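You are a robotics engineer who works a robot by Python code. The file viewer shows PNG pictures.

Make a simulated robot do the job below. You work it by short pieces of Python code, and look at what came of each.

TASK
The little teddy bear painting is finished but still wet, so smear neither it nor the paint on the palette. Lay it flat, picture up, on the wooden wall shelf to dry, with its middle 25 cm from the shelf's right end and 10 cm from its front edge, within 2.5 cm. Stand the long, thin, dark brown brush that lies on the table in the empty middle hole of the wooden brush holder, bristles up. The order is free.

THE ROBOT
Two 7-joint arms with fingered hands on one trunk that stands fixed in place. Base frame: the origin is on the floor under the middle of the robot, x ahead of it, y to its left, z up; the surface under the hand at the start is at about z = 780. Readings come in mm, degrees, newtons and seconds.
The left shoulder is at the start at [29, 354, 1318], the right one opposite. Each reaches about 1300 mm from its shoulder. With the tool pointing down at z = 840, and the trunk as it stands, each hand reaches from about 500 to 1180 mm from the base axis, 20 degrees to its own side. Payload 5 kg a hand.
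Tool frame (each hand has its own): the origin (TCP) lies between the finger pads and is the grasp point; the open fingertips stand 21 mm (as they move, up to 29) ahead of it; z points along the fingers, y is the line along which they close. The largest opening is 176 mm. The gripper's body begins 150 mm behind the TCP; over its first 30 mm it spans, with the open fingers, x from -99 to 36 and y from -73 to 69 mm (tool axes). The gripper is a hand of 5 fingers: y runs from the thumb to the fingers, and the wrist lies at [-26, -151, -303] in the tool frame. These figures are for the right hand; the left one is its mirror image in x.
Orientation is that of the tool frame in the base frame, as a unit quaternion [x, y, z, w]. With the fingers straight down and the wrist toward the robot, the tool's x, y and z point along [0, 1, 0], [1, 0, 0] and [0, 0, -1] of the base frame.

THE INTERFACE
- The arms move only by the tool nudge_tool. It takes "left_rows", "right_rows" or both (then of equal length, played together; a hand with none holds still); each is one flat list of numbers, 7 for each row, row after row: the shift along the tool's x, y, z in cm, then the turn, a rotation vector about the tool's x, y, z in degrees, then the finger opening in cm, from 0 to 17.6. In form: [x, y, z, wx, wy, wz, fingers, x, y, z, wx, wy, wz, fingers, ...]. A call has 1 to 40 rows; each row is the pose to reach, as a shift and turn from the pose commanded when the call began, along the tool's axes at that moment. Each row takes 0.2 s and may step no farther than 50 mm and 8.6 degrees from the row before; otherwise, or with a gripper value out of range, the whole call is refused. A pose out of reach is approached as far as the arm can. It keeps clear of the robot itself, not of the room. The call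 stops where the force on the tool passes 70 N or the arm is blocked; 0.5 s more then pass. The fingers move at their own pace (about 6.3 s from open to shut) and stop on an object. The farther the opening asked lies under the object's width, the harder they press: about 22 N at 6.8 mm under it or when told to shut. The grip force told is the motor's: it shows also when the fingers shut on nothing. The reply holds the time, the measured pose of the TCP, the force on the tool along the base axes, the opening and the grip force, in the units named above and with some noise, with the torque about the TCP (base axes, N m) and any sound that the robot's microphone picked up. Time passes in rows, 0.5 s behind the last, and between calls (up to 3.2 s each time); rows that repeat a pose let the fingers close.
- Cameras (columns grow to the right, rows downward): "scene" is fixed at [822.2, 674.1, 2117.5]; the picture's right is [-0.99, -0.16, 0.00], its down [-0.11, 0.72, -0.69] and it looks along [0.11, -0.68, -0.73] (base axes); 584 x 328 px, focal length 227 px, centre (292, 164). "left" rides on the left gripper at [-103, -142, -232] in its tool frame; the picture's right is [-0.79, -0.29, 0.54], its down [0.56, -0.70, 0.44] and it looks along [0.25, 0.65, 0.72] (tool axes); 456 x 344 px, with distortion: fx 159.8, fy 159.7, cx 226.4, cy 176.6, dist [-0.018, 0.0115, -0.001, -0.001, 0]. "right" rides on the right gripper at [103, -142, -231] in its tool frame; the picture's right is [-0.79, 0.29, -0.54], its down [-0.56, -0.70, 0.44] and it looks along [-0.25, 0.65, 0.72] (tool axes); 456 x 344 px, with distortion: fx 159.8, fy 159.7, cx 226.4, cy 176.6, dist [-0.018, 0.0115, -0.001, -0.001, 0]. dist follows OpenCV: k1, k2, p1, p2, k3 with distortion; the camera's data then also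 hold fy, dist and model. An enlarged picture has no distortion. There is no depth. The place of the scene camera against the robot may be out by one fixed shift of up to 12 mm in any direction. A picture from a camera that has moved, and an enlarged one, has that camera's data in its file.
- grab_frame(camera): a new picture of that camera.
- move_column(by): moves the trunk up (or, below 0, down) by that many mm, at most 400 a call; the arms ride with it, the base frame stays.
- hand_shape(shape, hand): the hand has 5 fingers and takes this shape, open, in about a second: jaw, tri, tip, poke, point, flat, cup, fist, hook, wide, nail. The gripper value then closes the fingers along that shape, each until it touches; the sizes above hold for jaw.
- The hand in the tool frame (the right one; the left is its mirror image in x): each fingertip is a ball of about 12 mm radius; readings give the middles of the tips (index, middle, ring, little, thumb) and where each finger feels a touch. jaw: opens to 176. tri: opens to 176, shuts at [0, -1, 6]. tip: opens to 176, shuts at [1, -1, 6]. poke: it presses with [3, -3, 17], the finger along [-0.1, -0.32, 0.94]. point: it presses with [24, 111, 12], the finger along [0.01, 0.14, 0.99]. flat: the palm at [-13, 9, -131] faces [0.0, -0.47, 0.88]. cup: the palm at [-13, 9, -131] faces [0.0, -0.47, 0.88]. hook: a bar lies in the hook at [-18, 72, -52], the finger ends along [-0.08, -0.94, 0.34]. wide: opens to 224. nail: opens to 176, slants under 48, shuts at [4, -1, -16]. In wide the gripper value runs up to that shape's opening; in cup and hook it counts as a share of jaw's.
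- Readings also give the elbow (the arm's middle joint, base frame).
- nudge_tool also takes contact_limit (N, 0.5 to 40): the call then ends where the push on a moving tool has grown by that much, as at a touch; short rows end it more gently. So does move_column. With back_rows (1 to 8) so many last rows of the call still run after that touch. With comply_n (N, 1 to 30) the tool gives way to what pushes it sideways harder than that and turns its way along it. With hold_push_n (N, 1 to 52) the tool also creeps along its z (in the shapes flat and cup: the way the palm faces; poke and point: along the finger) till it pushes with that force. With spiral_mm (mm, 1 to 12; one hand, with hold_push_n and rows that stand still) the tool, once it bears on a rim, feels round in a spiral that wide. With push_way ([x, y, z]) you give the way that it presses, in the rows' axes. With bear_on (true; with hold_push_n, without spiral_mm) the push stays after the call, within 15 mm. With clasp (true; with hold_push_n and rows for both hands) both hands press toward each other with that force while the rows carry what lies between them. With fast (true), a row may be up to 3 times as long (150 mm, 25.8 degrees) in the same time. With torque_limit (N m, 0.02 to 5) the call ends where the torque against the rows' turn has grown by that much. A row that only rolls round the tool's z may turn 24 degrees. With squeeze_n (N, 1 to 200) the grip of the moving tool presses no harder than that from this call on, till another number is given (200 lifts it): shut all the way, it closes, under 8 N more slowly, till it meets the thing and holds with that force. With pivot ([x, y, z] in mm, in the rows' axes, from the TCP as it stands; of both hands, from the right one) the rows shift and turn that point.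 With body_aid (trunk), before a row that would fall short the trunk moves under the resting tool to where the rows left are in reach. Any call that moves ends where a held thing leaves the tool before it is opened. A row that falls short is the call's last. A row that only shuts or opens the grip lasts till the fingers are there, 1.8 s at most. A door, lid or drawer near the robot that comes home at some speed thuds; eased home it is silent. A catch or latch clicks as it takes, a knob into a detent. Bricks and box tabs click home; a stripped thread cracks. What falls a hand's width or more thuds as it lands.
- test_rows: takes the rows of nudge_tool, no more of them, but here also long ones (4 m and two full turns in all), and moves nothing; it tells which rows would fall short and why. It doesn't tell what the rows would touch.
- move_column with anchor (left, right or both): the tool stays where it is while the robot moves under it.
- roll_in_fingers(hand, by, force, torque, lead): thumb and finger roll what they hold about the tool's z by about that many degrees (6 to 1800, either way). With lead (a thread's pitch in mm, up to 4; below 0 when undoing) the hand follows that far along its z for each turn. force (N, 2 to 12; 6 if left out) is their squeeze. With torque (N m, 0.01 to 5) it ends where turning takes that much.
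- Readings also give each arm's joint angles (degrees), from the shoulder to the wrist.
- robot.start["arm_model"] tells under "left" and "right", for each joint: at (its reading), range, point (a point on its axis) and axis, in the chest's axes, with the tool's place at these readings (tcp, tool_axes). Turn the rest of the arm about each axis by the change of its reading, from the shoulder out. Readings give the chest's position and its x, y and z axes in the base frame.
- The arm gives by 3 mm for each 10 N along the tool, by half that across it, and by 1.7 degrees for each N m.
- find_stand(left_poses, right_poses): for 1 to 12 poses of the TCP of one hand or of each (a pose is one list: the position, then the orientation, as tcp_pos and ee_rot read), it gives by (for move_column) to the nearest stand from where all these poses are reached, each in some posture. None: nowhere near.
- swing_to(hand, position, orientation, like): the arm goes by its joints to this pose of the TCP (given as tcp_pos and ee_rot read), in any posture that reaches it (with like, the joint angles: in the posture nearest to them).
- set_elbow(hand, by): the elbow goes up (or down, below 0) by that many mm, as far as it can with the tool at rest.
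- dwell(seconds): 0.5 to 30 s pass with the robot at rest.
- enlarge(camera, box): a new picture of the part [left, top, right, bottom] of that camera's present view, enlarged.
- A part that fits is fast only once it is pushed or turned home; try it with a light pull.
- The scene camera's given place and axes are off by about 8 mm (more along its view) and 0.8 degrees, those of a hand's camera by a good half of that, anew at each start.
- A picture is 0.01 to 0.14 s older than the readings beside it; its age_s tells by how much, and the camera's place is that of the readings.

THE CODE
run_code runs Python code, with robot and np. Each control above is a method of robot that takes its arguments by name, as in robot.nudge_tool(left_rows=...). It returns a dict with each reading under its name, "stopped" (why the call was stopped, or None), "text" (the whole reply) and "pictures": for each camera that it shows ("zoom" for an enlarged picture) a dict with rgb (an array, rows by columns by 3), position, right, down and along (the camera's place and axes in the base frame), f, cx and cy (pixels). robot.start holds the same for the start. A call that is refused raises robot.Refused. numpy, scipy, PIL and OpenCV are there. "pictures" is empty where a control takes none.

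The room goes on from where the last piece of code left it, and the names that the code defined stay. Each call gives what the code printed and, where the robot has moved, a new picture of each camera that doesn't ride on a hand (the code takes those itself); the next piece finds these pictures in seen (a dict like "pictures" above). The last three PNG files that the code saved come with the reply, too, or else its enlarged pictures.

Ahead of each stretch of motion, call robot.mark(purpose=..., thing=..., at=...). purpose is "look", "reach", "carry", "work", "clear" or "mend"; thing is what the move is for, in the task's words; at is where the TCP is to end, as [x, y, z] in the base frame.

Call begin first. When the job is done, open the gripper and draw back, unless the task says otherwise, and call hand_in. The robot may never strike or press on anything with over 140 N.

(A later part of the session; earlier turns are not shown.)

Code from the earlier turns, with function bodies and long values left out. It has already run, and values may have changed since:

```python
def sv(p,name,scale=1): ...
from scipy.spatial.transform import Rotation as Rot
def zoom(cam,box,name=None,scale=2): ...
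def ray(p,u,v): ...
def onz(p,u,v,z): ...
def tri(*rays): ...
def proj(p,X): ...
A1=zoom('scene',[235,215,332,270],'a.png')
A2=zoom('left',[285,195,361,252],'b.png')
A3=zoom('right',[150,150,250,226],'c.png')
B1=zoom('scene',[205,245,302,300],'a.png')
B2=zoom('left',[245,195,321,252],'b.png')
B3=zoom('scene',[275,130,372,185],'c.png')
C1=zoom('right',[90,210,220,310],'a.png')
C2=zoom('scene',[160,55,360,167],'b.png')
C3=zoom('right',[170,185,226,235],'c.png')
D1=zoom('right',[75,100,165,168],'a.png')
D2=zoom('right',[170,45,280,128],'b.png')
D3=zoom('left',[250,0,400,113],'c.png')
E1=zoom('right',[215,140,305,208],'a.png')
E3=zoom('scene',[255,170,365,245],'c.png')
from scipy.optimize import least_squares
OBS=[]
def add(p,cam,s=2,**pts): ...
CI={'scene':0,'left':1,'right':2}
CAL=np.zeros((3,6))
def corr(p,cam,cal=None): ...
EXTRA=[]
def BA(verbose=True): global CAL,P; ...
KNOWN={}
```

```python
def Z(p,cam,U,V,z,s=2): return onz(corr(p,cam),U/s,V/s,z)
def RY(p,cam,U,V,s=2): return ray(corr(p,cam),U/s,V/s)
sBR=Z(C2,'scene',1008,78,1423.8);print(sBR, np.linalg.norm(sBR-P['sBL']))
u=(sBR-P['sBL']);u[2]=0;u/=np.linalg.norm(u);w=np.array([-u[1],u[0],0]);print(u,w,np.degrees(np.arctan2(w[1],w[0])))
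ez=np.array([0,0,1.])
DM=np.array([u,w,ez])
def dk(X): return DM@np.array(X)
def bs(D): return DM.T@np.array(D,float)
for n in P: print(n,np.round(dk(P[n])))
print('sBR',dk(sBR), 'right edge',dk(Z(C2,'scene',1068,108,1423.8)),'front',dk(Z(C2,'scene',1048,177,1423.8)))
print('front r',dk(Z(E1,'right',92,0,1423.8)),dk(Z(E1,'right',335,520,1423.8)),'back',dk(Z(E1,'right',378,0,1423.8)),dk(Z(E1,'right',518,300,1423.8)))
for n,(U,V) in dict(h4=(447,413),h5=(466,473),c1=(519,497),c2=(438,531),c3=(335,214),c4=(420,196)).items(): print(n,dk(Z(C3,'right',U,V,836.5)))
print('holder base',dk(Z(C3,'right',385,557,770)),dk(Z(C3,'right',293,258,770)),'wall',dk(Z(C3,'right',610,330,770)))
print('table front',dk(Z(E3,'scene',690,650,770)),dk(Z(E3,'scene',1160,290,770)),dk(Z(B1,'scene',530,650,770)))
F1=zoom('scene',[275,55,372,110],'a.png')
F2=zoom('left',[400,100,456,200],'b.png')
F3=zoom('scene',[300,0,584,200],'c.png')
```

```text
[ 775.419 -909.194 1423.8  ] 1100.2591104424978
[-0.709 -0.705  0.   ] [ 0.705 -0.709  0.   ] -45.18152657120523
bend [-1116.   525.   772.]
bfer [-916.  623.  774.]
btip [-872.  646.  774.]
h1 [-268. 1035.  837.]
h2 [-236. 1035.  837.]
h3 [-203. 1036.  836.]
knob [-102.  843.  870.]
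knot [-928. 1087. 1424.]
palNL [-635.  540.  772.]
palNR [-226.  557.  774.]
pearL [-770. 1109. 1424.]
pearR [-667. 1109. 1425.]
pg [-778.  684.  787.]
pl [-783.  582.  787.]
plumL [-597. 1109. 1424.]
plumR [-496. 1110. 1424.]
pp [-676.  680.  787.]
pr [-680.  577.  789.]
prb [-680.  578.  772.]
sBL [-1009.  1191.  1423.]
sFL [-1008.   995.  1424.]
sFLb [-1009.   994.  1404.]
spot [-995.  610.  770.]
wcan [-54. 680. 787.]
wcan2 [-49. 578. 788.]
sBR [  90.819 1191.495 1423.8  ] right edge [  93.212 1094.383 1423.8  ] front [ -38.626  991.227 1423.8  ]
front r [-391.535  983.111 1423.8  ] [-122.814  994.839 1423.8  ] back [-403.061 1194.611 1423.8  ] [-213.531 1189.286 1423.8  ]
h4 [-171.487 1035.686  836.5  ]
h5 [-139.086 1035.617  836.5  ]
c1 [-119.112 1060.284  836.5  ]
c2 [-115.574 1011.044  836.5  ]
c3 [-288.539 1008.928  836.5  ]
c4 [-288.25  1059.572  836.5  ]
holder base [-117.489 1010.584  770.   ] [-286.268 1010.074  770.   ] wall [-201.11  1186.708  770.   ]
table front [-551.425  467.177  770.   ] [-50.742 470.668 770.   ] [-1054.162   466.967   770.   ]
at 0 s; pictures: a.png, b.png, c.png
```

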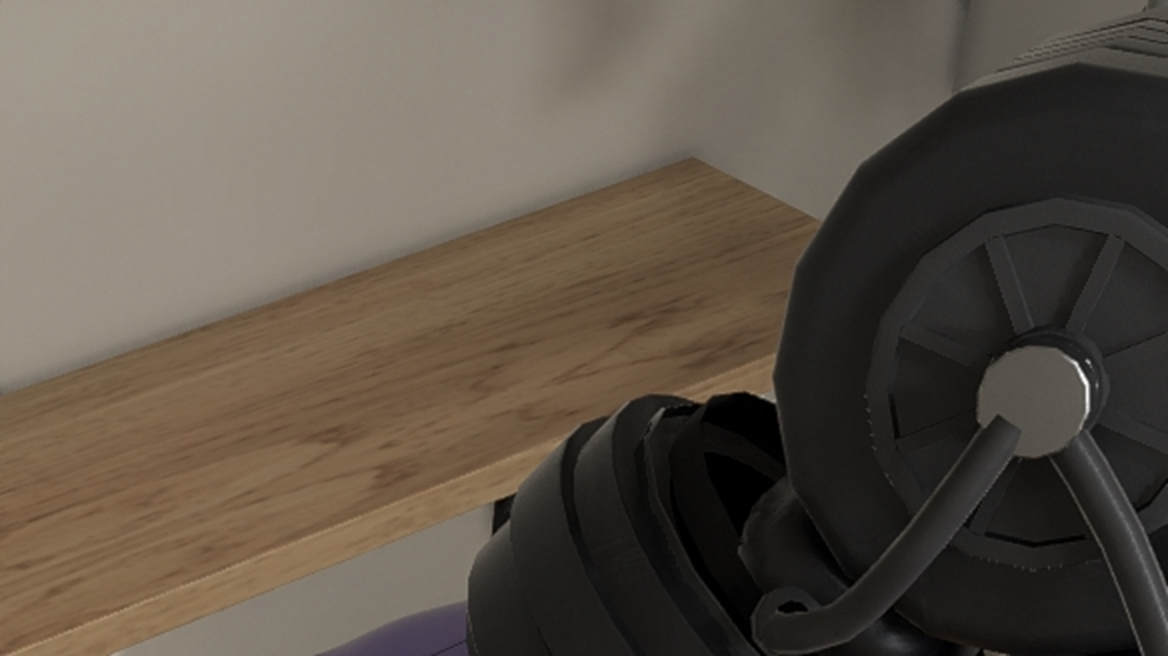

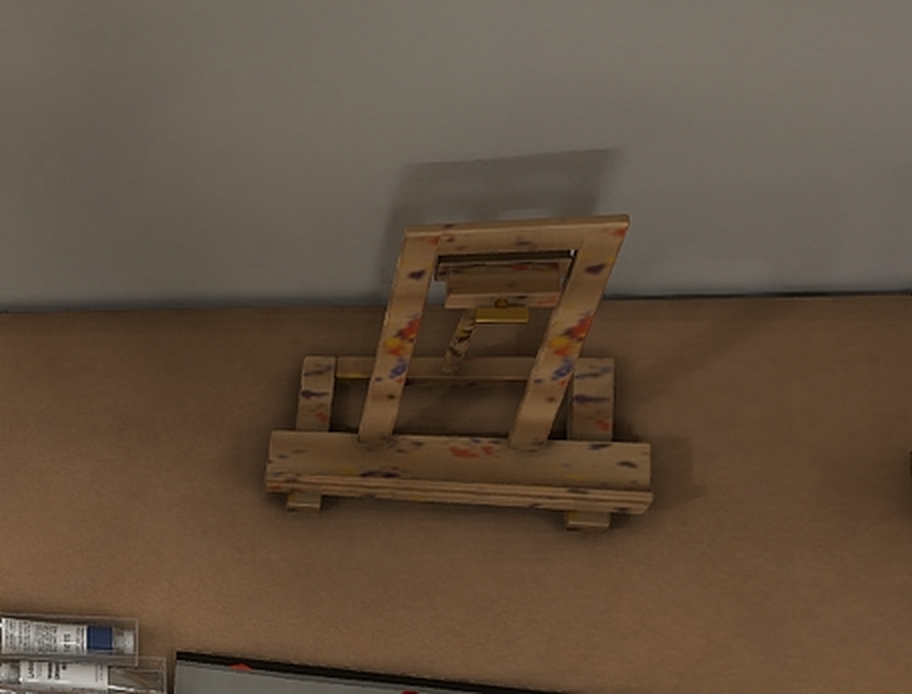

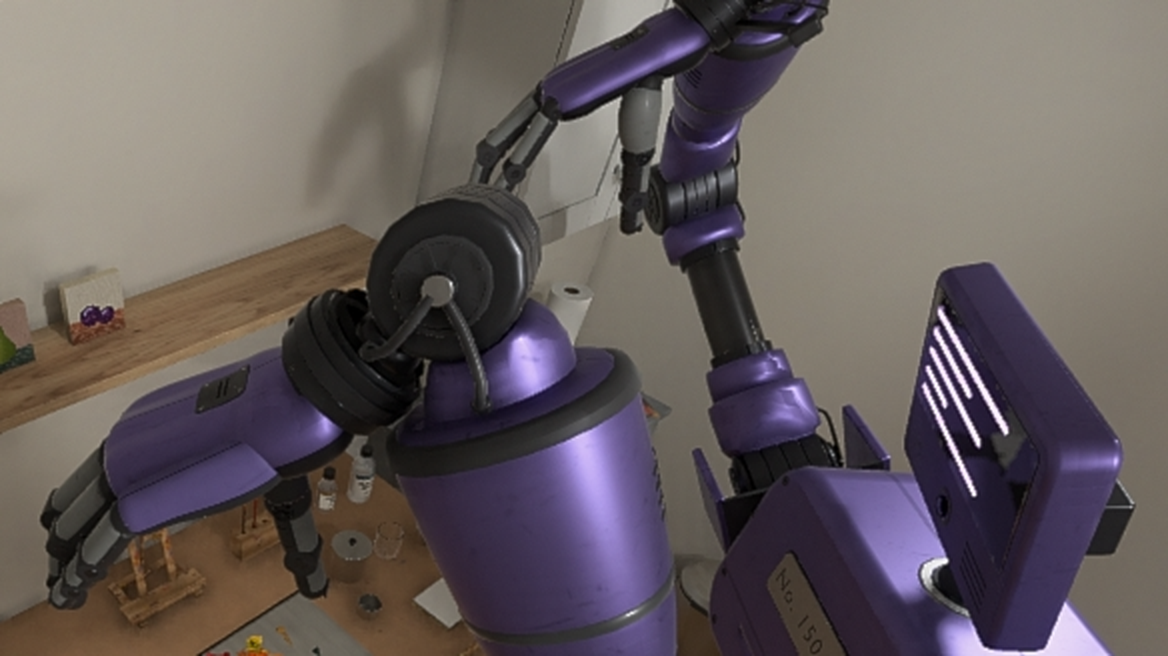

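```python
AM=robot.start['arm_model']
ST=dict(robot.start)
def fk(hand,q,st=None):
    st=st or ST
    m=AM[hand];R=np.eye(3);t=np.zeros(3);pts=[]
    for i in range(7):
        p=np.array(m['point'][i]);a=np.array(m['axis'][i]);a=a/np.linalg.norm(a)
        pts.append(R@p+t)
        Ri=Rot.from_rotvec(a*np.radians(q[i]-m['at'][i])).as_matrix()
        t=R@(p-Ri@p)+t;R=R@Ri
    C=np.array(st['chest axes']).T;c=np.array(st['chest position'])
    return C@(R@np.array(m['tcp'])+t)+c, C@R@np.array(m['tool_axes']).T, np.array([C@p+c for p in pts])
for h in('left','right'):
    a=fk(h,ST[h+'_joint angles']);print(a[0],ST[h+'_tcp_pos'],a[1])
def Rdown(yaw):
    y=np.array([np.cos(np.radians(yaw)),np.sin(np.radians(yaw)),0]);z=-ez
    return np.array([np.cross(y,z),y,z]).T
def pose(p,R): return [float(x) for x in p]+[float(x) for x in Rot.from_matrix(R).as_quat()]
pc=(P['pg']+P['pp']+P['pr']+P['pl'])/4
e1=(P['pg']-P['pp']+P['pl']-P['pr'])/2;e2=(P['pg']-P['pl']+P['pp']-P['pr'])/2
print(pc,np.linalg.norm(e1),np.linalg.norm(e2),np.degrees(np.arctan2(e1[1],e1[0])),np.degrees(np.arctan2(e2[1],e2[0])))
tgt=bs([-159,1093,1445]);print(tgt)
for yaw in (45,-45,-75,-100):
    print(yaw,robot.find_stand(right_poses=[pose([pc[0],pc[1],795],Rdown(42.4)),pose(tgt,Rdown(yaw))])['text'])
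bd=P['bend']-P['btip'];print(np.linalg.norm(bd),np.degrees(np.arctan2(bd[1],bd[0])))
def Rside(yaw,pitch=0):
    z=np.array([np.cos(np.radians(yaw)),np.sin(np.radians(yaw)),0]);x=-ez
    return np.array([x,np.cross(z,x),z]).T@Rot.from_euler('y',pitch,degrees=True).as_matrix()
print('left pick',robot.find_stand(left_poses=[pose([1098,230,775],Rdown(-18.8))])['text'])
print('right pick',robot.find_stand(right_poses=[pose([1098,230,775],Rdown(-18.8))])['text'])
for yaw in (-45,-60,-75,-90):
  for pitch in (0,20,35):
    print(yaw,pitch,robot.find_stand(left_poses=[pose([874,-591,z],Rside(yaw,pitch)) for z in (990,1080)])['text'])
for n,(U,V),h in (('b1',(537,117),P['h1']),('b2',(533,201),P['h2']),('b4',(622,301),bs([-171.5,1035.7,836.5]))):
    X,e=tri(RY(C3,'right',U,V),(h,ez));print(n,dk(X),e)
print('easel top',dk(tri(RY(F2,'left',628,216),RY(A3,'right',459,176))[0]),dk(tri(RY(F2,'left',407,227),RY(A3,'right',424,70))[0]))
```

```text
[ 868.884  230.356 1617.52 ] [892.7, 232.0, 1605.6] [[-0.001  1.     0.015]
 [ 1.     0.001  0.003]
 [ 0.003  0.015 -1.   ]]
[ 475.319 -437.434 1668.562] [498.4, -436.9, 1661.9] [[ 0.002  1.     0.013]
 [ 1.    -0.002 -0.001]
 [-0.001  0.013 -1.   ]]
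[961.908  66.555 787.559] 102.6501622280948 102.56273252557253 42.36952569700962 -47.64885844866406
[ 883.201 -663.239 1445.   ]
45 by: None
-45 by: None
-75 by: None
-100 by: None
272.5149623502326 71.22624754066811
left pick by: -400.0
right pick by: None
-45 0 by: None
-45 20 by: None
-45 35 by: None
-60 0 by: None
-60 20 by: None
-60 35 by: None
-75 0 by: None
-75 20 by: None
-75 35 by: None
-90 0 by: -300.0
-90 20 by: None
-90 35 by: None
b1 [-268.34  1034.935 1014.758] [0.0, 0.0]
b2 [-235.934 1035.065  986.387] [0.3, 0.3]
b4 [-170.793 1035.896 1030.454] [0.7, 0.7]
easel top [-458.384 1090.268  989.741] [-556.01  1091.154  990.1  ]
at 0 s; pictures: scene
```

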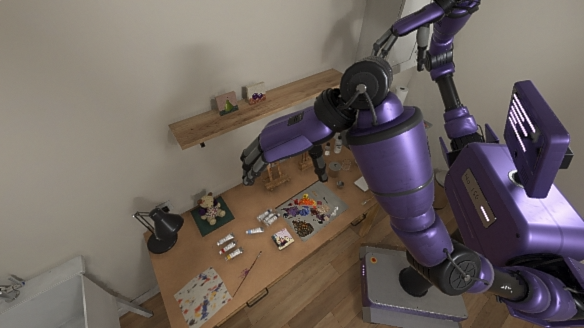

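```python
import time
t0=time.time()
print(robot.grab_frame(camera='scene')['text'])
def fs(h,*ps): 
    r=robot.find_stand(**{h+'_poses':[pose(*p) for p in ps]});return r.get('by')
for yaw in (132.4,42.4,-47.6,-137.6):
    print('pick',yaw,[fs(h,([pc[0],pc[1],795],Rdown(yaw))) for h in('right','left')])
for yaw in (45,15,-15,-45,-75,-100,-135):
    print('shelf',yaw,[fs(h,(tgt,Rdown(yaw))) for h in('right','left')],fs('right',(tgt+[0,0,50],Rdown(yaw))))
print(time.time()-t0)
```

```text
taken
pick 132.4 [None, None]
pick 42.4 [-400.0, -400.0]
pick -47.6 [-400.0, -400.0]
pick -137.6 [None, None]
shelf 45 [300.0, None] 300.0
shelf 15 [300.0, None] 300.0
shelf -15 [300.0, None] 300.0
shelf -45 [300.0, None] 300.0
shelf -75 [300.0, None] 300.0
shelf -100 [300.0, None] 300.0
shelf -135 [None, None] None
2.434523105621338
at 0 s; pictures: scene
```

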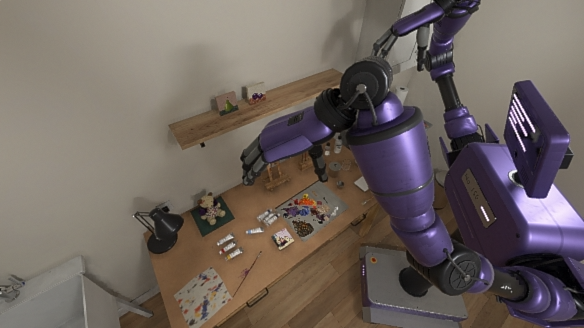

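```python
CMD={h:[np.array(ST[h+'_tcp_pos']),Rot.from_quat(ST[h+'_ee_rot']).as_matrix()] for h in('left','right')}
def rows_for(h,poses,base=None):
    p0,R0=base or CMD[h];out=[]
    for p,R,g in poses:
        out+=list(R0.T@(np.array(p)-p0)/10)+list(Rot.from_matrix(R0.T@R).as_rotvec(degrees=True))+[g/10]
    return [float(x) for x in out]
def test(h,poses): return robot.test_rows(**{h+'_rows':rows_for(h,poses)})
print(fs('right',CMD['right']),fs('left',CMD['left']))
print(fs('right',([900,-350,840],Rdown(0))),fs('right',([700,-350,840],Rdown(0))),fs('right',([700,-350,1100],Rdown(0))))
r=test('right',[([pc[0],pc[1],900],Rdown(42.4),130),([pc[0],pc[1],795],Rdown(42.4),130)]);print(r)
for yaw in (45,-45,-75,-100):
    r=test('right',[([pc[0],pc[1],900],Rdown(42.4),130),([pc[0],pc[1],795],Rdown(42.4),130),([pc[0],pc[1],900],Rdown(42.4),130),(bs([-200,800,1490]),Rdown(yaw),130),(tgt+[0,0,40],Rdown(yaw),130),(tgt,Rdown(yaw),130)]);print(yaw,r['text'])
print(test('left',[([1098,230,875],Rdown(-18.8),30),([1098,230,775],Rdown(-18.8),30)])['text'])
```

```text
0.0 300.0
0.0 0.0 0.0
{'stopped': None, 'text': 'right hand would fall short: row 1, 2 (row 1: joint 7 at its end (1 is at the shoulder); short by 5.0 mm and 0.0 degrees; another posture of the arm reaches the last pose; with body_aid the robot looks for a place from which the rows are in reach)\nright fingertips at the last pose, as now bent (base frame): [[1028.0, 141.0, 790.0], [1048.0, 119.0, 789.0], [1068.0, 98.0, 796.0], [1084.0, 76.0, 828.0], [886.0, -2.0, 792.0]]', 'right hand would fall short': 'row 1, 2 (row 1: joint 7 at its end (1 is at the shoulder); short by 5.0 mm and 0.0 degrees; another posture of the arm reaches the last pose; with body_aid the robot looks for a place from which the rows are in reach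)', 'right fingertips at the last pose, as now bent (base frame)': [[1028.0, 141.0, 790.0], [1048.0, 119.0, 789.0], [1068.0, 98.0, 796.0], [1084.0, 76.0, 828.0], [886.0, -2.0, 792.0]], 'pictures': {}}
45 right hand would fall short: row 1, 2, 3, 4, 5, 6 (row 1: joint 7 at its end (1 is at the shoulder); short by 5.0 mm and 0.0 degrees; the last pose is in reach with the trunk moved by 50.0 mm; with body_aid the robot looks for a place from which the rows are in reach)
right fingertips at the last pose, as now bent (base frame): [[945.0, -585.0, 1441.0], [966.0, -606.0, 1440.0], [987.0, -626.0, 1447.0], [1004.0, -647.0, 1479.0], [810.0, -735.0, 1443.0]]
-45 right hand would fall short: row 1, 2, 3 (row 1: joint 7 at its end (1 is at the shoulder); short by 5.0 mm and 0.0 degrees; another posture of the arm reaches the last pose; with body_aid the robot looks for a place from which the rows are in reach)
right fingertips at the last pose, as now bent (base frame): [[960.0, -727.0, 1441.0], [939.0, -748.0, 1440.0], [919.0, -769.0, 1447.0], [898.0, -786.0, 1479.0], [810.0, -592.0, 1442.0]]
-75 right hand would fall short: row 1, 2, 3 (row 1: joint 7 at its end (1 is at the shoulder); short by 5.0 mm and 0.0 degrees; another posture of the arm reaches the last pose; with body_aid the robot looks for a place from which the rows are in reach)
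right fingertips at the last pose, as now bent (base frame): [[918.0, -757.0, 1441.0], [889.0, -765.0, 1440.0], [862.0, -774.0, 1447.0], [835.0, -778.0, 1479.0], [856.0, -566.0, 1442.0]]
-100 right hand would fall short: row 1, 2, 3, 5, 6 (row 1: joint 7 at its end (1 is at the shoulder); short by 5.0 mm and 0.0 degrees; the last pose is in reach with the trunk moved by 50.0 mm; with body_aid the robot looks for a place from which the rows are in reach)
right fingertips at the last pose, as now bent (base frame): [[875.0, -764.0, 1441.0], [846.0, -759.0, 1440.0], [817.0, -755.0, 1447.0], [791.0, -747.0, 1479.0], [899.0, -564.0, 1442.0]]
every row is in reach
left fingertips at the last pose, as now bent (base frame): [[1188.0, 189.0, 770.0], [1198.0, 218.0, 769.0], [1208.0, 245.0, 776.0], [1214.0, 271.0, 808.0], [1001.0, 264.0, 771.0]]
at 0 s; pictures: scene
```

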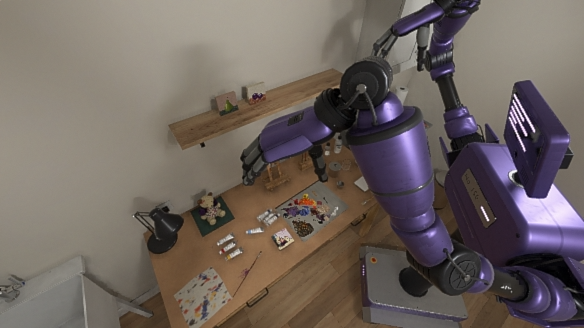

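```python
def chest_from(hand,st):
    I={'chest axes':np.eye(3),'chest position':np.zeros(3)}
    p,R,_=fk(hand,st[hand+'_joint angles'],I)
    C=Rot.from_quat(st[hand+'_ee_rot']).as_matrix()@R.T
    return {'chest axes':C.T,'chest position':np.array(st[hand+'_tcp_pos'])-C@p}
print(chest_from('left',ST),chest_from('right',ST))
CH={'chest axes':Rot.from_euler('y',0.0657).as_matrix().T,'chest position':np.array([47.6,0,1316.7])}
def ik(h,p,R,q0,ch=None,wq=0.02,margin=2):
    ch=ch or CH
    rg=np.array(AM[h]['range']);lo=rg[:,0]+margin;hi=rg[:,1]-margin
    q0=np.clip(np.array(q0,float),lo+.01,hi-.01)
    def f(q):
        a,B,_=fk(h,q,ch)
        return np.r_[a-p,5*Rot.from_matrix(R.T@B).as_rotvec(degrees=True),wq*(q-q0)]
    s=least_squares(f,q0,bounds=(lo,hi),max_nfev=40)
    return s.x,np.linalg.norm(s.fun[:6])
rng=np.random.default_rng(0)
def postures(h,p,R,n=14,ch=None,show=True):
    rg=np.array(AM[h]['range']);out=[]
    for i in range(n):
        q,e=ik(h,np.array(p),R,rng.uniform(rg[:,0],rg[:,1]),ch,wq=0.002)
        if e<1: out.append((min((q-rg[:,0]).min(),(rg[:,1]-q).min()),q,fk(h,q,ch or CH)[2][3]))
    out.sort(key=lambda o:-o[0])
    if show:
        for m,q,e in out: print('  ',round(m),np.round(q),np.round(e))
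    return out
print('pick');postures('right',[pc[0],pc[1],795],Rdown(42.4));
print('pick-47');postures('right',[pc[0],pc[1],795],Rdown(-47.6));
print('shelf');postures('right',tgt,Rdown(-45));
print('brush');postures('left',[1098,230,775],Rdown(-18.8));
```

```text
{'chest axes': array([[ 0.998, -0.001, -0.067],
       [ 0.001,  1.   , -0.001],
       [ 0.067,  0.001,  0.998]]), 'chest position': array([  47.652,    1.727, 1317.992])} {'chest axes': array([[ 0.998,  0.   , -0.065],
       [-0.   ,  1.   ,  0.001],
       [ 0.065, -0.001,  0.998]]), 'chest position': array([  47.043,    0.098, 1316.964])}
pick
   24 [ 65.   1. -58.  50.  50. -56.  -3.] [ 497. -330. 1097.]
   21 [ 60.  -2. -46.  50.  41. -60.  -7.] [ 482. -307. 1071.]
   5 [  98.   -5. -142.   50.  138.  -20.   -7.] [ 544. -288. 1331.]
   4 [  57.   -6.  -35.   50. -148.   64.  168.] [ 467. -279. 1052.]
pick-47
shelf
   17 [ 144.   39. -130.   62.  -87.   84. -124.] [ 322. -650. 1614.]
   12 [ 120.   45.  -81.   62.   61. -103.   52.] [ 386. -678. 1493.]
   6 [ 111.   42.  -63.   62.   48. -109.   47.] [ 416. -667. 1451.]
   5 [ -34.  142.   44.   62.  -83.   81. -124.] [ 316. -640. 1628.]
   4 [ 109.   42.  -59.   62. -135.  111. -134.] [ 423. -662. 1441.]
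   3 [-32. 144.  39.  62. 101. -79.  56.] [ 312. -630. 1641.]
   2 [-31. 145.  37.  62. 103. -78.  55.] [ 310. -624. 1647.]
   2 [ -64.  136.  106.   62.   56. -106.   50.] [ 398. -675. 1476.]
   2 [ 105.   40.  -51.   62.   38. -113.   43.] [ 436. -652. 1425.]
brush
   27 [ 79.  11. -92.  29.  87. -39.   0.] [ 530.  414. 1194.]
   27 [  82.   11. -105.   29.   99.  -35.   -0.] [ 535.  411. 1212.]
   20 [ 64.  -3.  -1.  29.  11. -55. -19.] [ 503.  328. 1109.]
   18 [ 64.  -5.   6.  29.   5. -56. -22.] [ 503.  317. 1110.]
   8 [ 68. -13.  42.  29. 156.  54. 147.] [ 506.  268. 1133.]
   7 [ 73. -16.  66.  29. 138.  51. 140.] [ 512.  249. 1160.]
   6 [ 79. -17.  93.  29. -63. -45. -45.] [ 521.  242. 1197.]
   3 [  90.    5. -144.   29.  -33.   27.  169.] [ 545.  379. 1259.]
   2 [ 90. -11. 145.  29.  68.  32. 134.] [ 540.  277. 1260.]
   2 [ 67. -11.  35.  29. 162.  55. 149.] [ 505.  276. 1126.]
   2 [  66.    4.  -31.   29. -144.   52.  170.] [ 509.  373. 1120.]
at 0 s; pictures: none, as the robot has not moved
```

```python
def Ry(a): return Rot.from_euler('y',a,degrees=True).as_matrix()
def Rx(a): return Rot.from_euler('x',a,degrees=True).as_matrix()
def Rz(a): return Rot.from_euler('z',a,degrees=True).as_matrix()
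def t1(h,poses): return test(h,poses)['text'].split('\n')[0]
for tilt in (0,10,20,30,40):
  for yaw in (-18.8,):
    R=Rdown(yaw)@Ry(tilt);p=[1084,187,765]
    print(tilt,yaw,fs('right',(p,R)),t1('right',[(p,R,30)]))
for yaw in (-45,-60,-75,-90):
  for pitch in (0,20,40):
    R=Rside(yaw,pitch);p=[874,-591,1040]
    print('L',yaw,pitch,t1('left',[([1000,200,1100],Rdown(0),30),(p,R,30)]))
```

```text
0 -18.8 None right hand would fall short: row 1 (row 1: joint 2 at its end (1 is at the shoulder); short by 160.0 mm and 2.0 degrees; no clear posture reaches the last pose from here; with body_aid the robot looks for a place from which the rows are in reach)
10 -18.8 None right hand would fall short: row 1 (row 1: joint 2 at its end (1 is at the shoulder); short by 118.0 mm and 2.0 degrees; no clear posture reaches the last pose from here; with body_aid the robot looks for a place from which the rows are in reach)
20 -18.8 None right hand would fall short: row 1 (row 1: the arm is stretched; short by 80.0 mm and 2.0 degrees; the last pose is in reach with the trunk moved by -200.0 mm; with body_aid the robot looks for a place from which the rows are in reach)
30 -18.8 -400.0 right hand would fall short: row 1 (row 1: the arm is stretched; short by 49.0 mm and 1.0 degrees; the last pose is in reach with the trunk moved by -150.0 mm; with body_aid the robot looks for a place from which the rows are in reach)
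40 -18.8 -400.0 right hand would fall short: row 1 (row 1: the arm is stretched; short by 27.0 mm and 1.0 degrees; the last pose is in reach with the trunk moved by -100.0 mm; with body_aid the robot looks for a place from which the rows are in reach)
L -45 0 left hand would fall short: row 2 (row 2: the arm would meet the robot's body; short by 149.0 mm and 18.0 degrees; no clear posture reaches the last pose from here; with body_aid the robot looks for a place from which the rows are in reach)
L -45 20 left hand would fall short: row 2 (row 2: joint 2 at its end (1 is at the shoulder); short by 161.0 mm and 16.0 degrees; no clear posture reaches the last pose from here; with body_aid the robot looks for a place from which the rows are in reach)
L -45 40 left hand would fall short: row 2 (row 2: joint 2 at its end (1 is at the shoulder); short by 214.0 mm and 18.0 degrees; no clear posture reaches the last pose from here; with body_aid the robot looks for a place from which the rows are in reach)
L -60 0 left hand would fall short: row 2 (row 2: the arm would meet the robot's body; short by 103.0 mm and 12.0 degrees; no clear posture reaches the last pose from here; with body_aid the robot looks for a place from which the rows are in reach)
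L -60 20 left hand would fall short: row 2 (row 2: joint 2 at its end (1 is at the shoulder); short by 106.0 mm and 10.0 degrees; no clear posture reaches the last pose from here; with body_aid the robot looks for a place from which the rows are in reach)
L -60 40 left hand would fall short: row 2 (row 2: joint 2 at its end (1 is at the shoulder); short by 166.0 mm and 12.0 degrees; no clear posture reaches the last pose from here; with body_aid the robot looks for a place from which the rows are in reach)
L -75 0 left hand would fall short: row 2 (row 2: the arm would meet the robot's body; short by 80.0 mm and 9.0 degrees; no clear posture reaches the last pose from here; with body_aid the robot looks for a place from which the rows are in reach)
L -75 20 left hand would fall short: row 2 (row 2: joint 2 at its end (1 is at the shoulder); short by 67.0 mm and 6.0 degrees; no clear posture reaches the last pose from here; with body_aid the robot looks for a place from which the rows are in reach)
L -75 40 left hand would fall short: row 2 (row 2: joint 2 at its end (1 is at the shoulder); short by 127.0 mm and 8.0 degrees; no clear posture reaches the last pose from here; with body_aid the robot looks for a place from which the rows are in reach)
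L -90 0 left hand would fall short: row 2 (row 2: the arm would meet the robot's body; short by 73.0 mm and 8.0 degrees; the last pose is in reach with the trunk moved by -250.0 mm; with body_aid the robot looks for a place from which the rows are in reach)
L -90 20 left hand would fall short: row 2 (row 2: joint 2 at its end (1 is at the shoulder); short by 61.0 mm and 5.0 degrees; no clear posture reaches the last pose from here; with body_aid the robot looks for a place from which the rows are in reach)
L -90 40 left hand would fall short: row 2 (row 2: joint 2 at its end (1 is at the shoulder); short by 112.0 mm and 7.0 degrees; no clear posture reaches the last pose from here; with body_aid the robot looks for a place from which the rows are in reach)
at 0 s; pictures: scene
```

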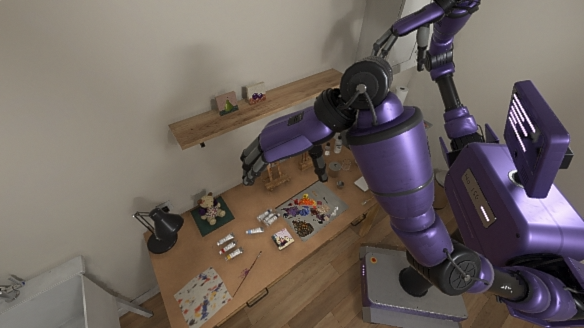

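```python
q0=np.array(ST['right_joint angles'])
for zz in (950,):
    q1,e=ik('right',np.array([pc[0],pc[1],zz]),Rdown(42.4),[75,1,-65,50,55,-60,-3]);print(q1,e)
    a=fk('right',q0,CH)[0];b=fk('right',q1,CH)[0];d=(b-a)/np.linalg.norm(b-a)
    for s in np.linspace(0,1,11):
        p,R,pts=fk('right',q0+(q1-q0)*s,CH);print(round(s,1),np.round(dk(p)),round(np.linalg.norm(np.cross(p-a,d))),np.round(dk(pts[3])))
for q3 in range(-40,-150,-15):
    rg=np.array(AM['right']['range'])
    def f(q):
        a,B,_=fk('right',q,CH);return np.r_[a-[pc[0],pc[1],795],5*Rot.from_matrix(Rdown(42.4).T@B).as_rotvec(degrees=True),q[2]-q3]
    s=least_squares(f,[65,1,q3,50,-q3,-45,0]);print(np.round(s.x),np.round(fk('right',s.x,CH)[2][3]))
for yaw in (30,35,38,42.4,46,50):
    print(yaw,t1('right',[([pc[0],pc[1],900],Rdown(yaw),130),([pc[0],pc[1],795],Rdown(yaw),130)]))
print(t1('right',[([pc[0],pc[1],900],Rdown(-47.6),130),([pc[0],pc[1],795],Rdown(-47.6),130)]))
```

```text
[ 74.951   4.414 -61.879  58.057  57.738 -64.604   3.969] 0.0021163746567387414
0.0 [ -46.  662. 1662.] 0 [ 352.  670. 1605.]
0.1 [-199.  572. 1668.] 144 [ 293.  688. 1603.]
0.2 [-315.  477. 1715.] 293 [ 233.  705. 1589.]
0.3 [-405.  428. 1798.] 420 [ 172.  718. 1564.]
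0.4 [-488.  458. 1880.] 510 [ 113.  727. 1529.]
0.5 [-582.  563. 1907.] 564 [  58.  730. 1483.]
0.6 [-682.  703. 1836.] 581 [   8.  726. 1430.]
0.7 [-769.  815. 1657.] 545 [ -36.  715. 1371.]
0.8 [-814.  847. 1407.] 430 [ -73.  695. 1307.]
0.9 [-800.  778. 1149.] 238 [-101.  666. 1243.]
1.0 [-729.  631.  950.] 0 [-122.  629. 1179.]
[ 59.  -4. -40.  50.  36. -62. -10.] [ 474. -292. 1060.]
[ 64.   0. -55.  50.  48. -57.  -4.] [ 494. -325. 1090.]
[ 69.   3. -70.  50.  60. -51.   1.] [ 512. -348. 1129.]
[ 76.   5. -85.  50.  71. -45.   5.] [ 528. -358. 1172.]
[  82.    4. -100.   50.   84.  -38.    8.] [ 539. -356. 1218.]
[  89.    2. -115.   50.   98.  -31.    7.] [ 546. -342. 1263.]
[  94.   -1. -130.   50.  117.  -24.    2.] [ 547. -315. 1304.]
[  99.   -6. -145.   50.  145.  -19.  -11.] [ 543. -279. 1337.]
30 every row is in reach
35 every row is in reach
38 every row is in reach
42.4 right hand would fall short: row 1, 2 (row 1: joint 7 at its end (1 is at the shoulder); short by 5.0 mm and 0.0 degrees; another posture of the arm reaches the last pose; with body_aid the robot looks for a place from which the rows are in reach)
46 right hand would fall short: row 1, 2 (row 1: joint 7 at its end (1 is at the shoulder); short by 39.0 mm and 2.0 degrees; another posture of the arm reaches the last pose; with body_aid the robot looks for a place from which the rows are in reach)
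50 right hand would fall short: row 1, 2 (row 1: joint 7 at its end (1 is at the shoulder); short by 83.0 mm and 4.0 degrees; another posture of the arm reaches the last pose; with body_aid the robot looks for a place from which the rows are in reach)
right hand would fall short: row 1, 2 (row 1: joint 2 at its end (1 is at the shoulder); short by 5.0 mm and 0.0 degrees; the last pose is in reach with the trunk moved by -100.0 mm; with body_aid the robot looks for a place from which the rows are in reach)
at 0 s; pictures: scene
```

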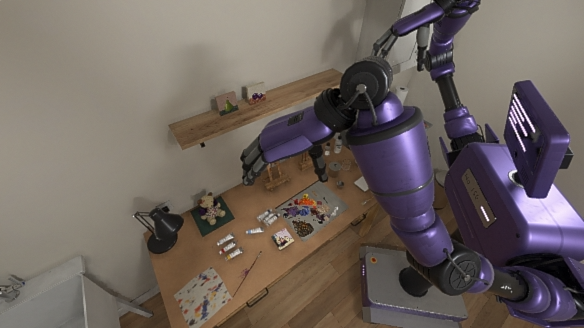

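```python
robot.mark(purpose='reach',thing='teddy bear painting',at=[float(pc[0]),float(pc[1]),797.0])
r=robot.hand_shape(shape='tri',hand='right');print(r['text']);ST.update(r)
G1=zoom('scene',[385,0,495,70],'a.png')
G2=robot.grab_frame(camera='right')['pictures']['right'];sv(G2,'b.png',2)
```

```text
time: 0.9
left_tcp_pos: [891.8, 232.1, 1604.4]
left_ee_rot: [0.706, 0.708, 0.002, -0.002]
left_ft_force: [-0.4, 0.5, 0.0]
left_torque: [-0.02, -0.02, -0.03]
left_width: 175.6
left_gripper_force: 0.2
left_shape: jaw
left_fingertips: [[-10.7, 99.7, 5.7], [19.1, 100.4, 7.1], [48.5, 100.8, -0.7], [74.2, 98.1, -32.4], [-0.2, -101.2, 4.4]]
left_joint angles: [117.0, 7.9, -40.2, 44.8, 43.9, -110.9, 22.0]
left_elbow: [470.6, 398.8, 1554.9]
right_tcp_pos: [497.8, -437.4, 1662.4]
right_ee_rot: [0.708, 0.706, -0.001, 0.0]
right_ft_force: [0.5, 0.0, -0.4]
right_torque: [-0.03, 0.03, -0.01]
right_width: 174.3
right_gripper_force: 0.1
right_shape: tri
right_fingertips: [[15.2, 98.4, 5.8], [-14.6, 99.9, 7.4], [-44.3, -12.3, -93.0], [-63.6, -15.4, -97.6], [0.2, -100.6, 4.2]]
right_joint angles: [150.8, 51.8, -79.4, 91.6, -75.1, 116.3, -135.4]
right_elbow: [199.0, -723.3, 1607.6]
trunk travel left (down, up): [-476.0, 325.0]
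chest position: [28.2, -0.8, 1317.2]
chest axes: [[0.9987, 0.0, -0.0516], [0.0, 1.0, 0.0], [0.0516, 0.0, 0.9987]]
at 1 s; pictures: scene, a.png, b.png
```

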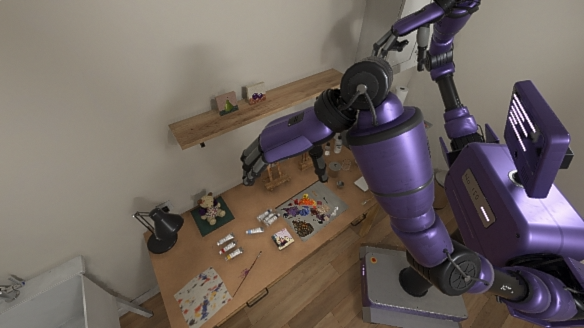

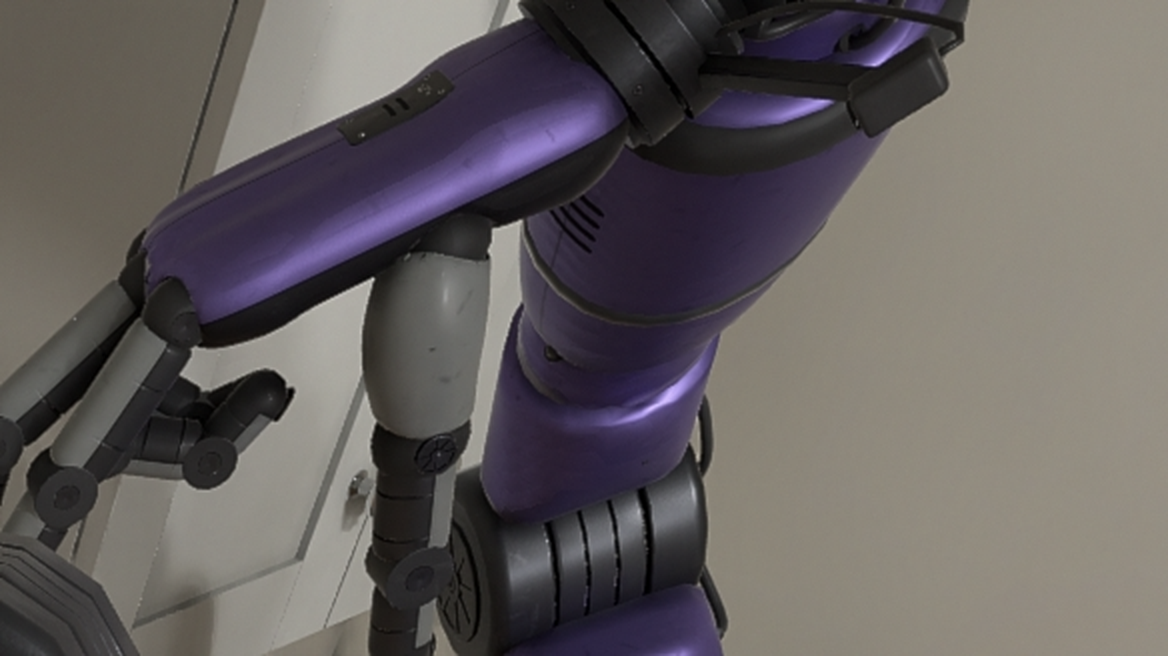

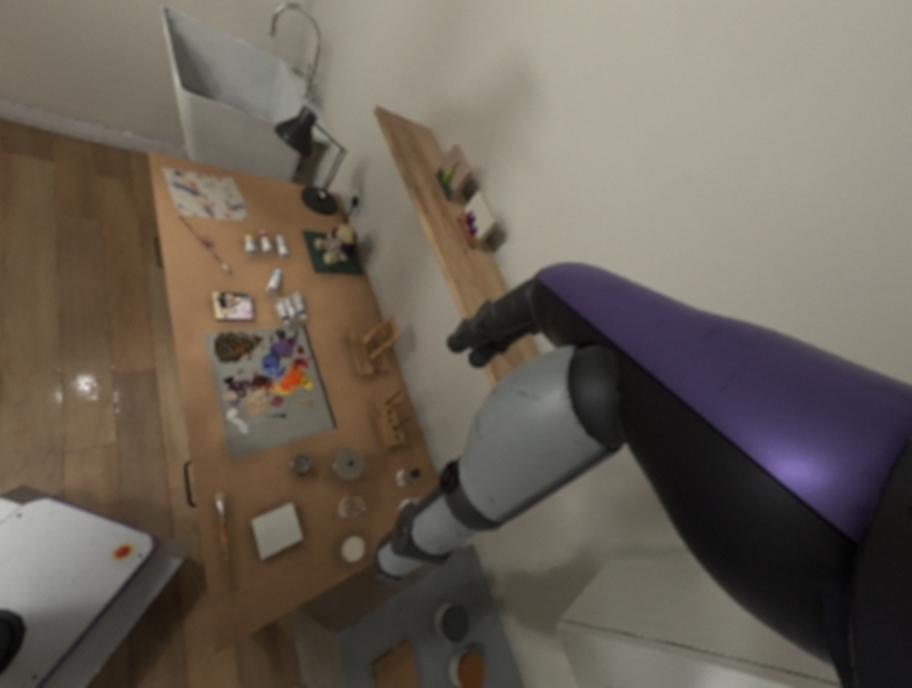

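```python
G3=zoom('right',[225,150,301,207],'a.png')
from scipy.spatial.transform import Slerp
from math import comb
def bez(pts,s):
    n=len(pts)-1;return sum(comb(n,i)*(1-s)**(n-i)*s**i*np.array(p,float) for i,p in enumerate(pts))
def sm(s,a=0,b=1):
    t=np.clip((s-a)/(b-a),0,1);return t*t*(3-2*t)
GR={'left':176.,'right':176.}
def path(h,ctrl,R1=None,g1=None,v=45,wv=7.5,acc=14,rs=(0,1),gs=(0,1),start=None,Rf=None,n=None):
    p0,R0,g0=start or (*CMD[h],GR[h])
    R1=R0 if R1 is None else R1;g1=g0 if g1 is None else g1
    rv=Rot.from_matrix(R0.T@R1).as_rotvec()
    ss=np.linspace(0,1,401)
    Pf=lambda s:bez([p0]+list(ctrl),s)
    Rf=Rf or (lambda s:R0@Rot.from_rotvec(rv*sm(s,*rs)).as_matrix())
    ps=np.array([Pf(s) for s in ss]);Rs=[Rf(s) for s in ss]
    da=np.array([np.degrees(Rot.from_matrix(a.T@b).magnitude()) for a,b in zip(Rs,Rs[1:])])
    ds=np.maximum(np.linalg.norm(np.diff(ps,axis=0),axis=1),da*v/wv)+1e-9
    c=np.r_[0,np.cumsum(ds)];Lg=c[-1]
    k=n or 1
    while True:
        st=np.array([min(v,acc*(i+.7),acc*(k-i-.3)) for i in range(k)])
        if st.sum()>=Lg: break
        k+=1
    sv_=np.interp(np.cumsum(st)*Lg/st.sum(),c,ss)
    return [(Pf(s),Rf(s),g0+(g1-g0)*float(np.clip((s-gs[0])/(gs[1]-gs[0]),0,1))) for s in sv_]
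def meas(h): return np.array(ST[h+'_tcp_pos']),Rot.from_quat(ST[h+'_ee_rot']).as_matrix()
def tips(h):
    p,R=meas(h);return np.array(ST[h+'_fingertips'])@R.T+p
def go(left=None,right=None,quiet=False,**kw):
    a={};pp={'left':left,'right':right}
    for h,ps in pp.items():
        if ps: a[h+'_rows']=rows_for(h,ps)
    r=robot.nudge_tool(**a,**kw);ST.update(r)
    for h,ps in pp.items():
        if ps:
            GR[h]=ps[-1][2]
            CMD[h]=list(meas(h)) if r['stopped'] else [np.array(ps[-1][0]),ps[-1][1]]
            m=meas(h);print(h,'err',m[0]-ps[-1][0],Rot.from_matrix(m[1]@ps[-1][1].T).as_rotvec(degrees=True))
    oth=[h for h in pp if not pp[h]]
    print('stopped:',r['stopped'])
    print('\n'.join(l for l in r['text'].split('\n') if not any(l.startswith(o+'_') for o in oth)))
    return r
ap=path('right',[[700,-200,1350],[pc[0],pc[1],1050],[pc[0],pc[1],860]],Rdown(39),124,rs=(0,.95),gs=(0,.8))
print(len(ap),t1('right',ap+[([pc[0],pc[1],797],Rdown(39),124)]))
for yaw in (40,41,42): print(yaw,t1('right',ap+[([pc[0],pc[1],797],Rdown(yaw),124)]))
```

```text
27 every row is in reach
40 every row is in reach
41 right hand would fall short: row 28 (row 28: joint 7 at its end (1 is at the shoulder); short by 13.0 mm and 1.0 degrees; another posture of the arm reaches the last pose; with body_aid the robot looks for a place from which the rows are in reach)
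42 right hand would fall short: row 28 (row 28: joint 7 at its end (1 is at the shoulder); short by 25.0 mm and 1.0 degrees; another posture of the arm reaches the last pose; with body_aid the robot looks for a place from which the rows are in reach)
at 1 s; pictures: scene, a.png
```

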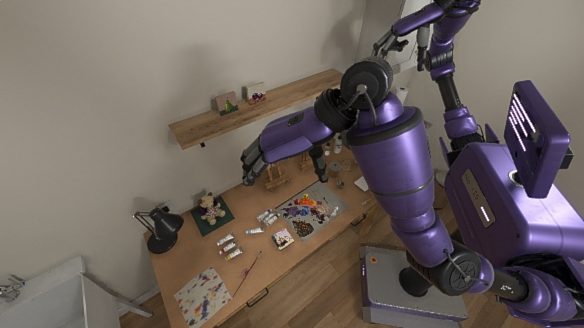

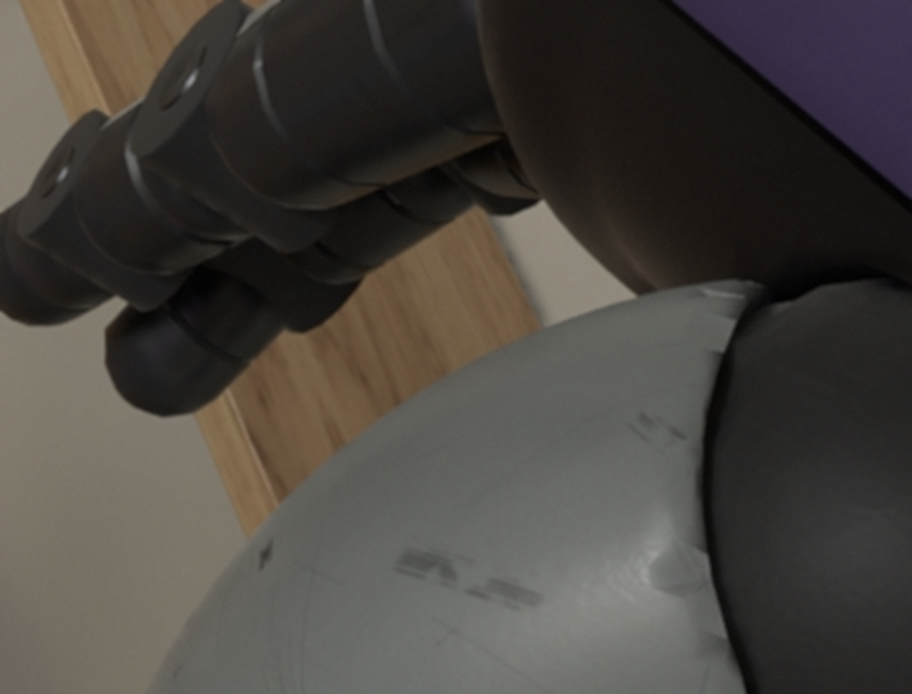

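```python
robot.mark(purpose='reach',thing='teddy bear painting',at=[float(pc[0]),float(pc[1]),860.0])
go(right=ap)
H0=robot.grab_frame(camera='right')['pictures']['right'];sv(H0,'a.png',2)
def zat(cam,X,wd,name,ref=None,scale=2):
    ref=ref or robot.grab_frame(camera=cam)['pictures'][cam]
    c=proj(corr(ref,cam),X);H,W=ref['rgb'].shape[:2];ht=wd*H/W
    l=float(np.clip(c[0]-wd/2,0,W-wd));t=float(np.clip(c[1]-ht/2,0,H-ht))
    return zoom(cam,[round(l),round(t),round(l+wd),round(t+ht)],name,scale)
H1=zat('right',pc+[0,0,20],130,'b.png')
H2=zat('scene',pc+[0,0,60],97,'c.png')
```

```text
right err [-0.208 -1.255  1.2  ] [ 0.261 -0.252 -0.079]
stopped: None
time: 7.6
right_tcp_pos: [961.7, 65.3, 861.2]
right_ee_rot: [0.431, 0.902, 0.003, 0.001]
right_ft_force: [-0.8, -0.4, -0.3]
right_torque: [0.06, 0.0, -0.01]
right_width: 123.6
right_gripper_force: 0.0
right_shape: tri
right_fingertips: [[15.5, 73.1, 6.8], [-14.7, 73.3, 7.3], [-42.6, -12.9, -96.8], [-64.0, -14.9, -107.2], [0.4, -76.4, 5.0]]
right_joint angles: [85.7, 6.8, -97.1, 56.8, -101.9, 43.2, -163.2]
right_elbow: [523.2, -376.9, 1258.5]
right joints allow a turn about the tool's z of: [80.0, 0.0]
trunk travel left (down, up): [-476.0, 325.0]
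chest position: [28.6, -0.9, 1316.9]
chest axes: [[0.9987, 0.0, -0.0519], [0.0, 1.0, 0.0001], [0.0519, -0.0001, 0.9987]]
at 8 s; pictures: scene, a.png, b.png, c.png
```

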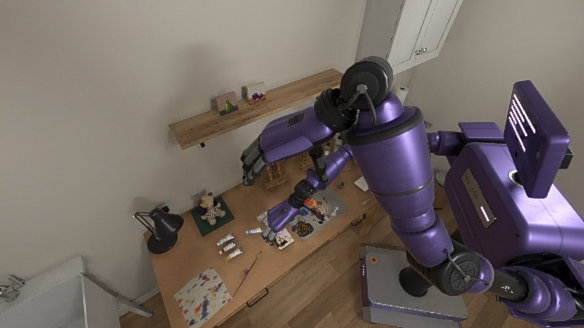

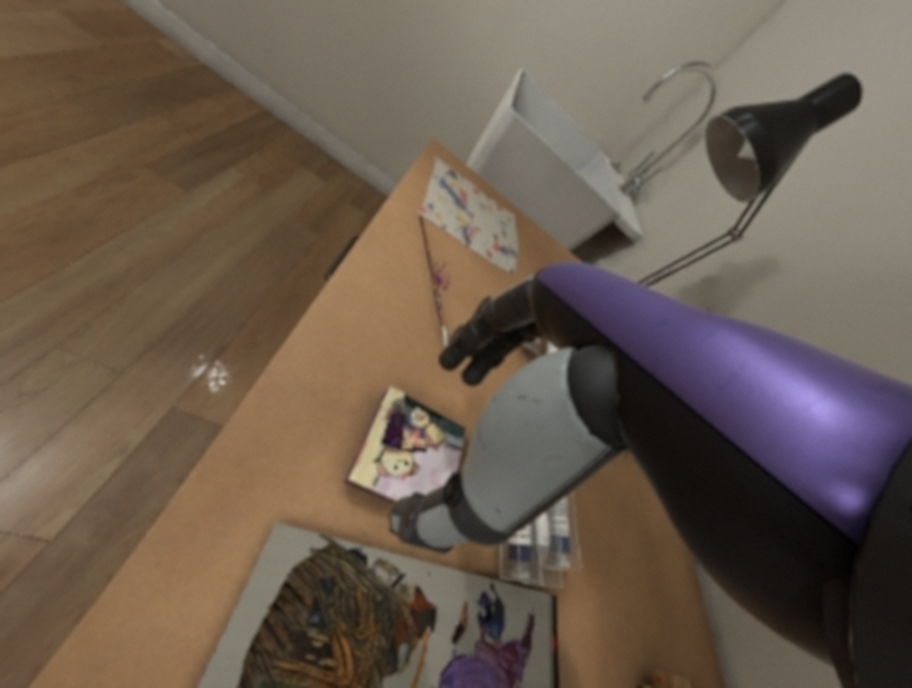

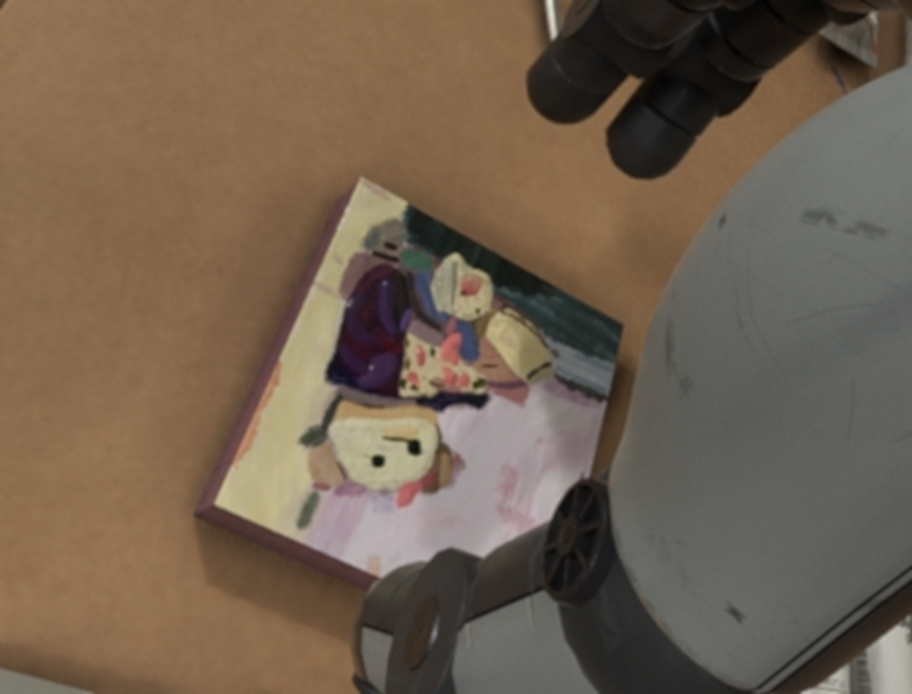

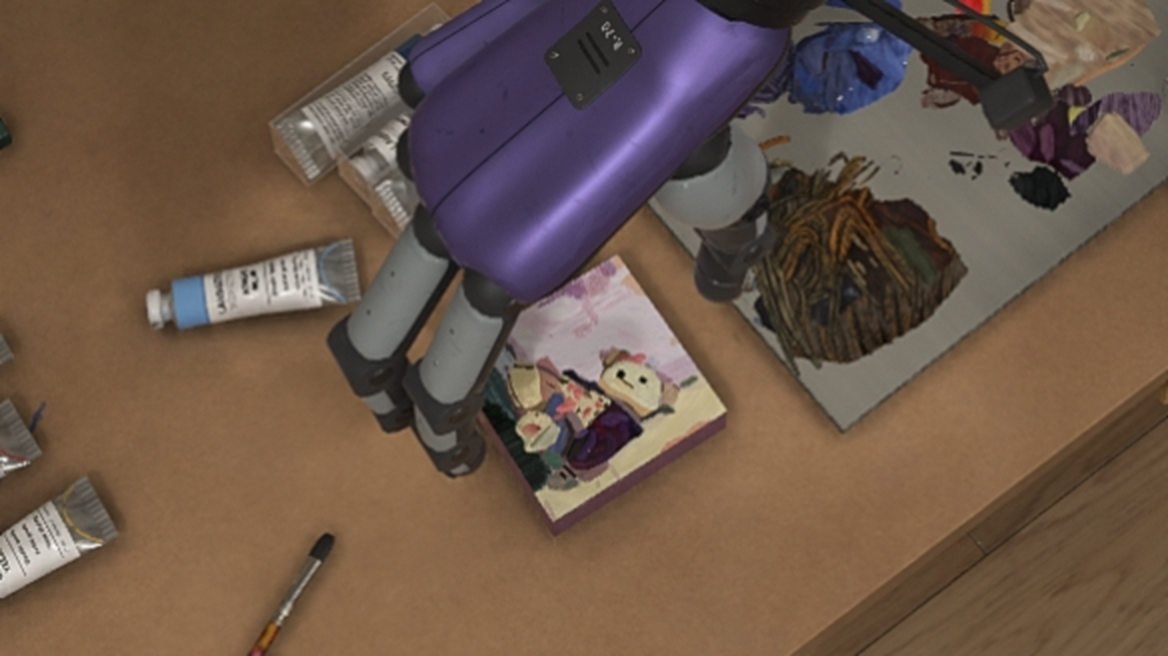

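```python
T=tips('right')
for i in (0,1,4): print(T[i],2*proj(corr(H1,'right'),T[i]),2*proj(H1,T[i]),2*proj(corr(H2,'scene'),T[i]))
for n in('pl','pg','pr','prb'): print(n,2*proj(corr(H1,'right'),P[n]))
H3=zat('right',P['spot'],90,'a.png')
H4=zat('left',pc+[0,0,60],76,'b.png')
H5=zat('right',P['palNL']+[40,0,0],120,'c.png')
for i in (0,1,4): print(2*proj(corr(H4,'left'),T[i]))
```

```text
[1008.864  123.314  854.871] [578.037  70.273] [585.066  70.211] [464.91  417.717]
[1027.995   99.945  854.349] [655.735 125.462] [662.19  125.303] [436.379 366.377]
[902.031  17.637 855.721] [438.6   604.779] [447.198 601.05 ] [719.094 247.698]
pl [342.726 148.735]
pg [600.158 295.345]
pr [197.153 458.837]
prb [179.753 471.108]
[271.659 311.539]
[292.378 251.034]
[673.807 417.207]
at 8 s; pictures: a.png, b.png, c.png
```

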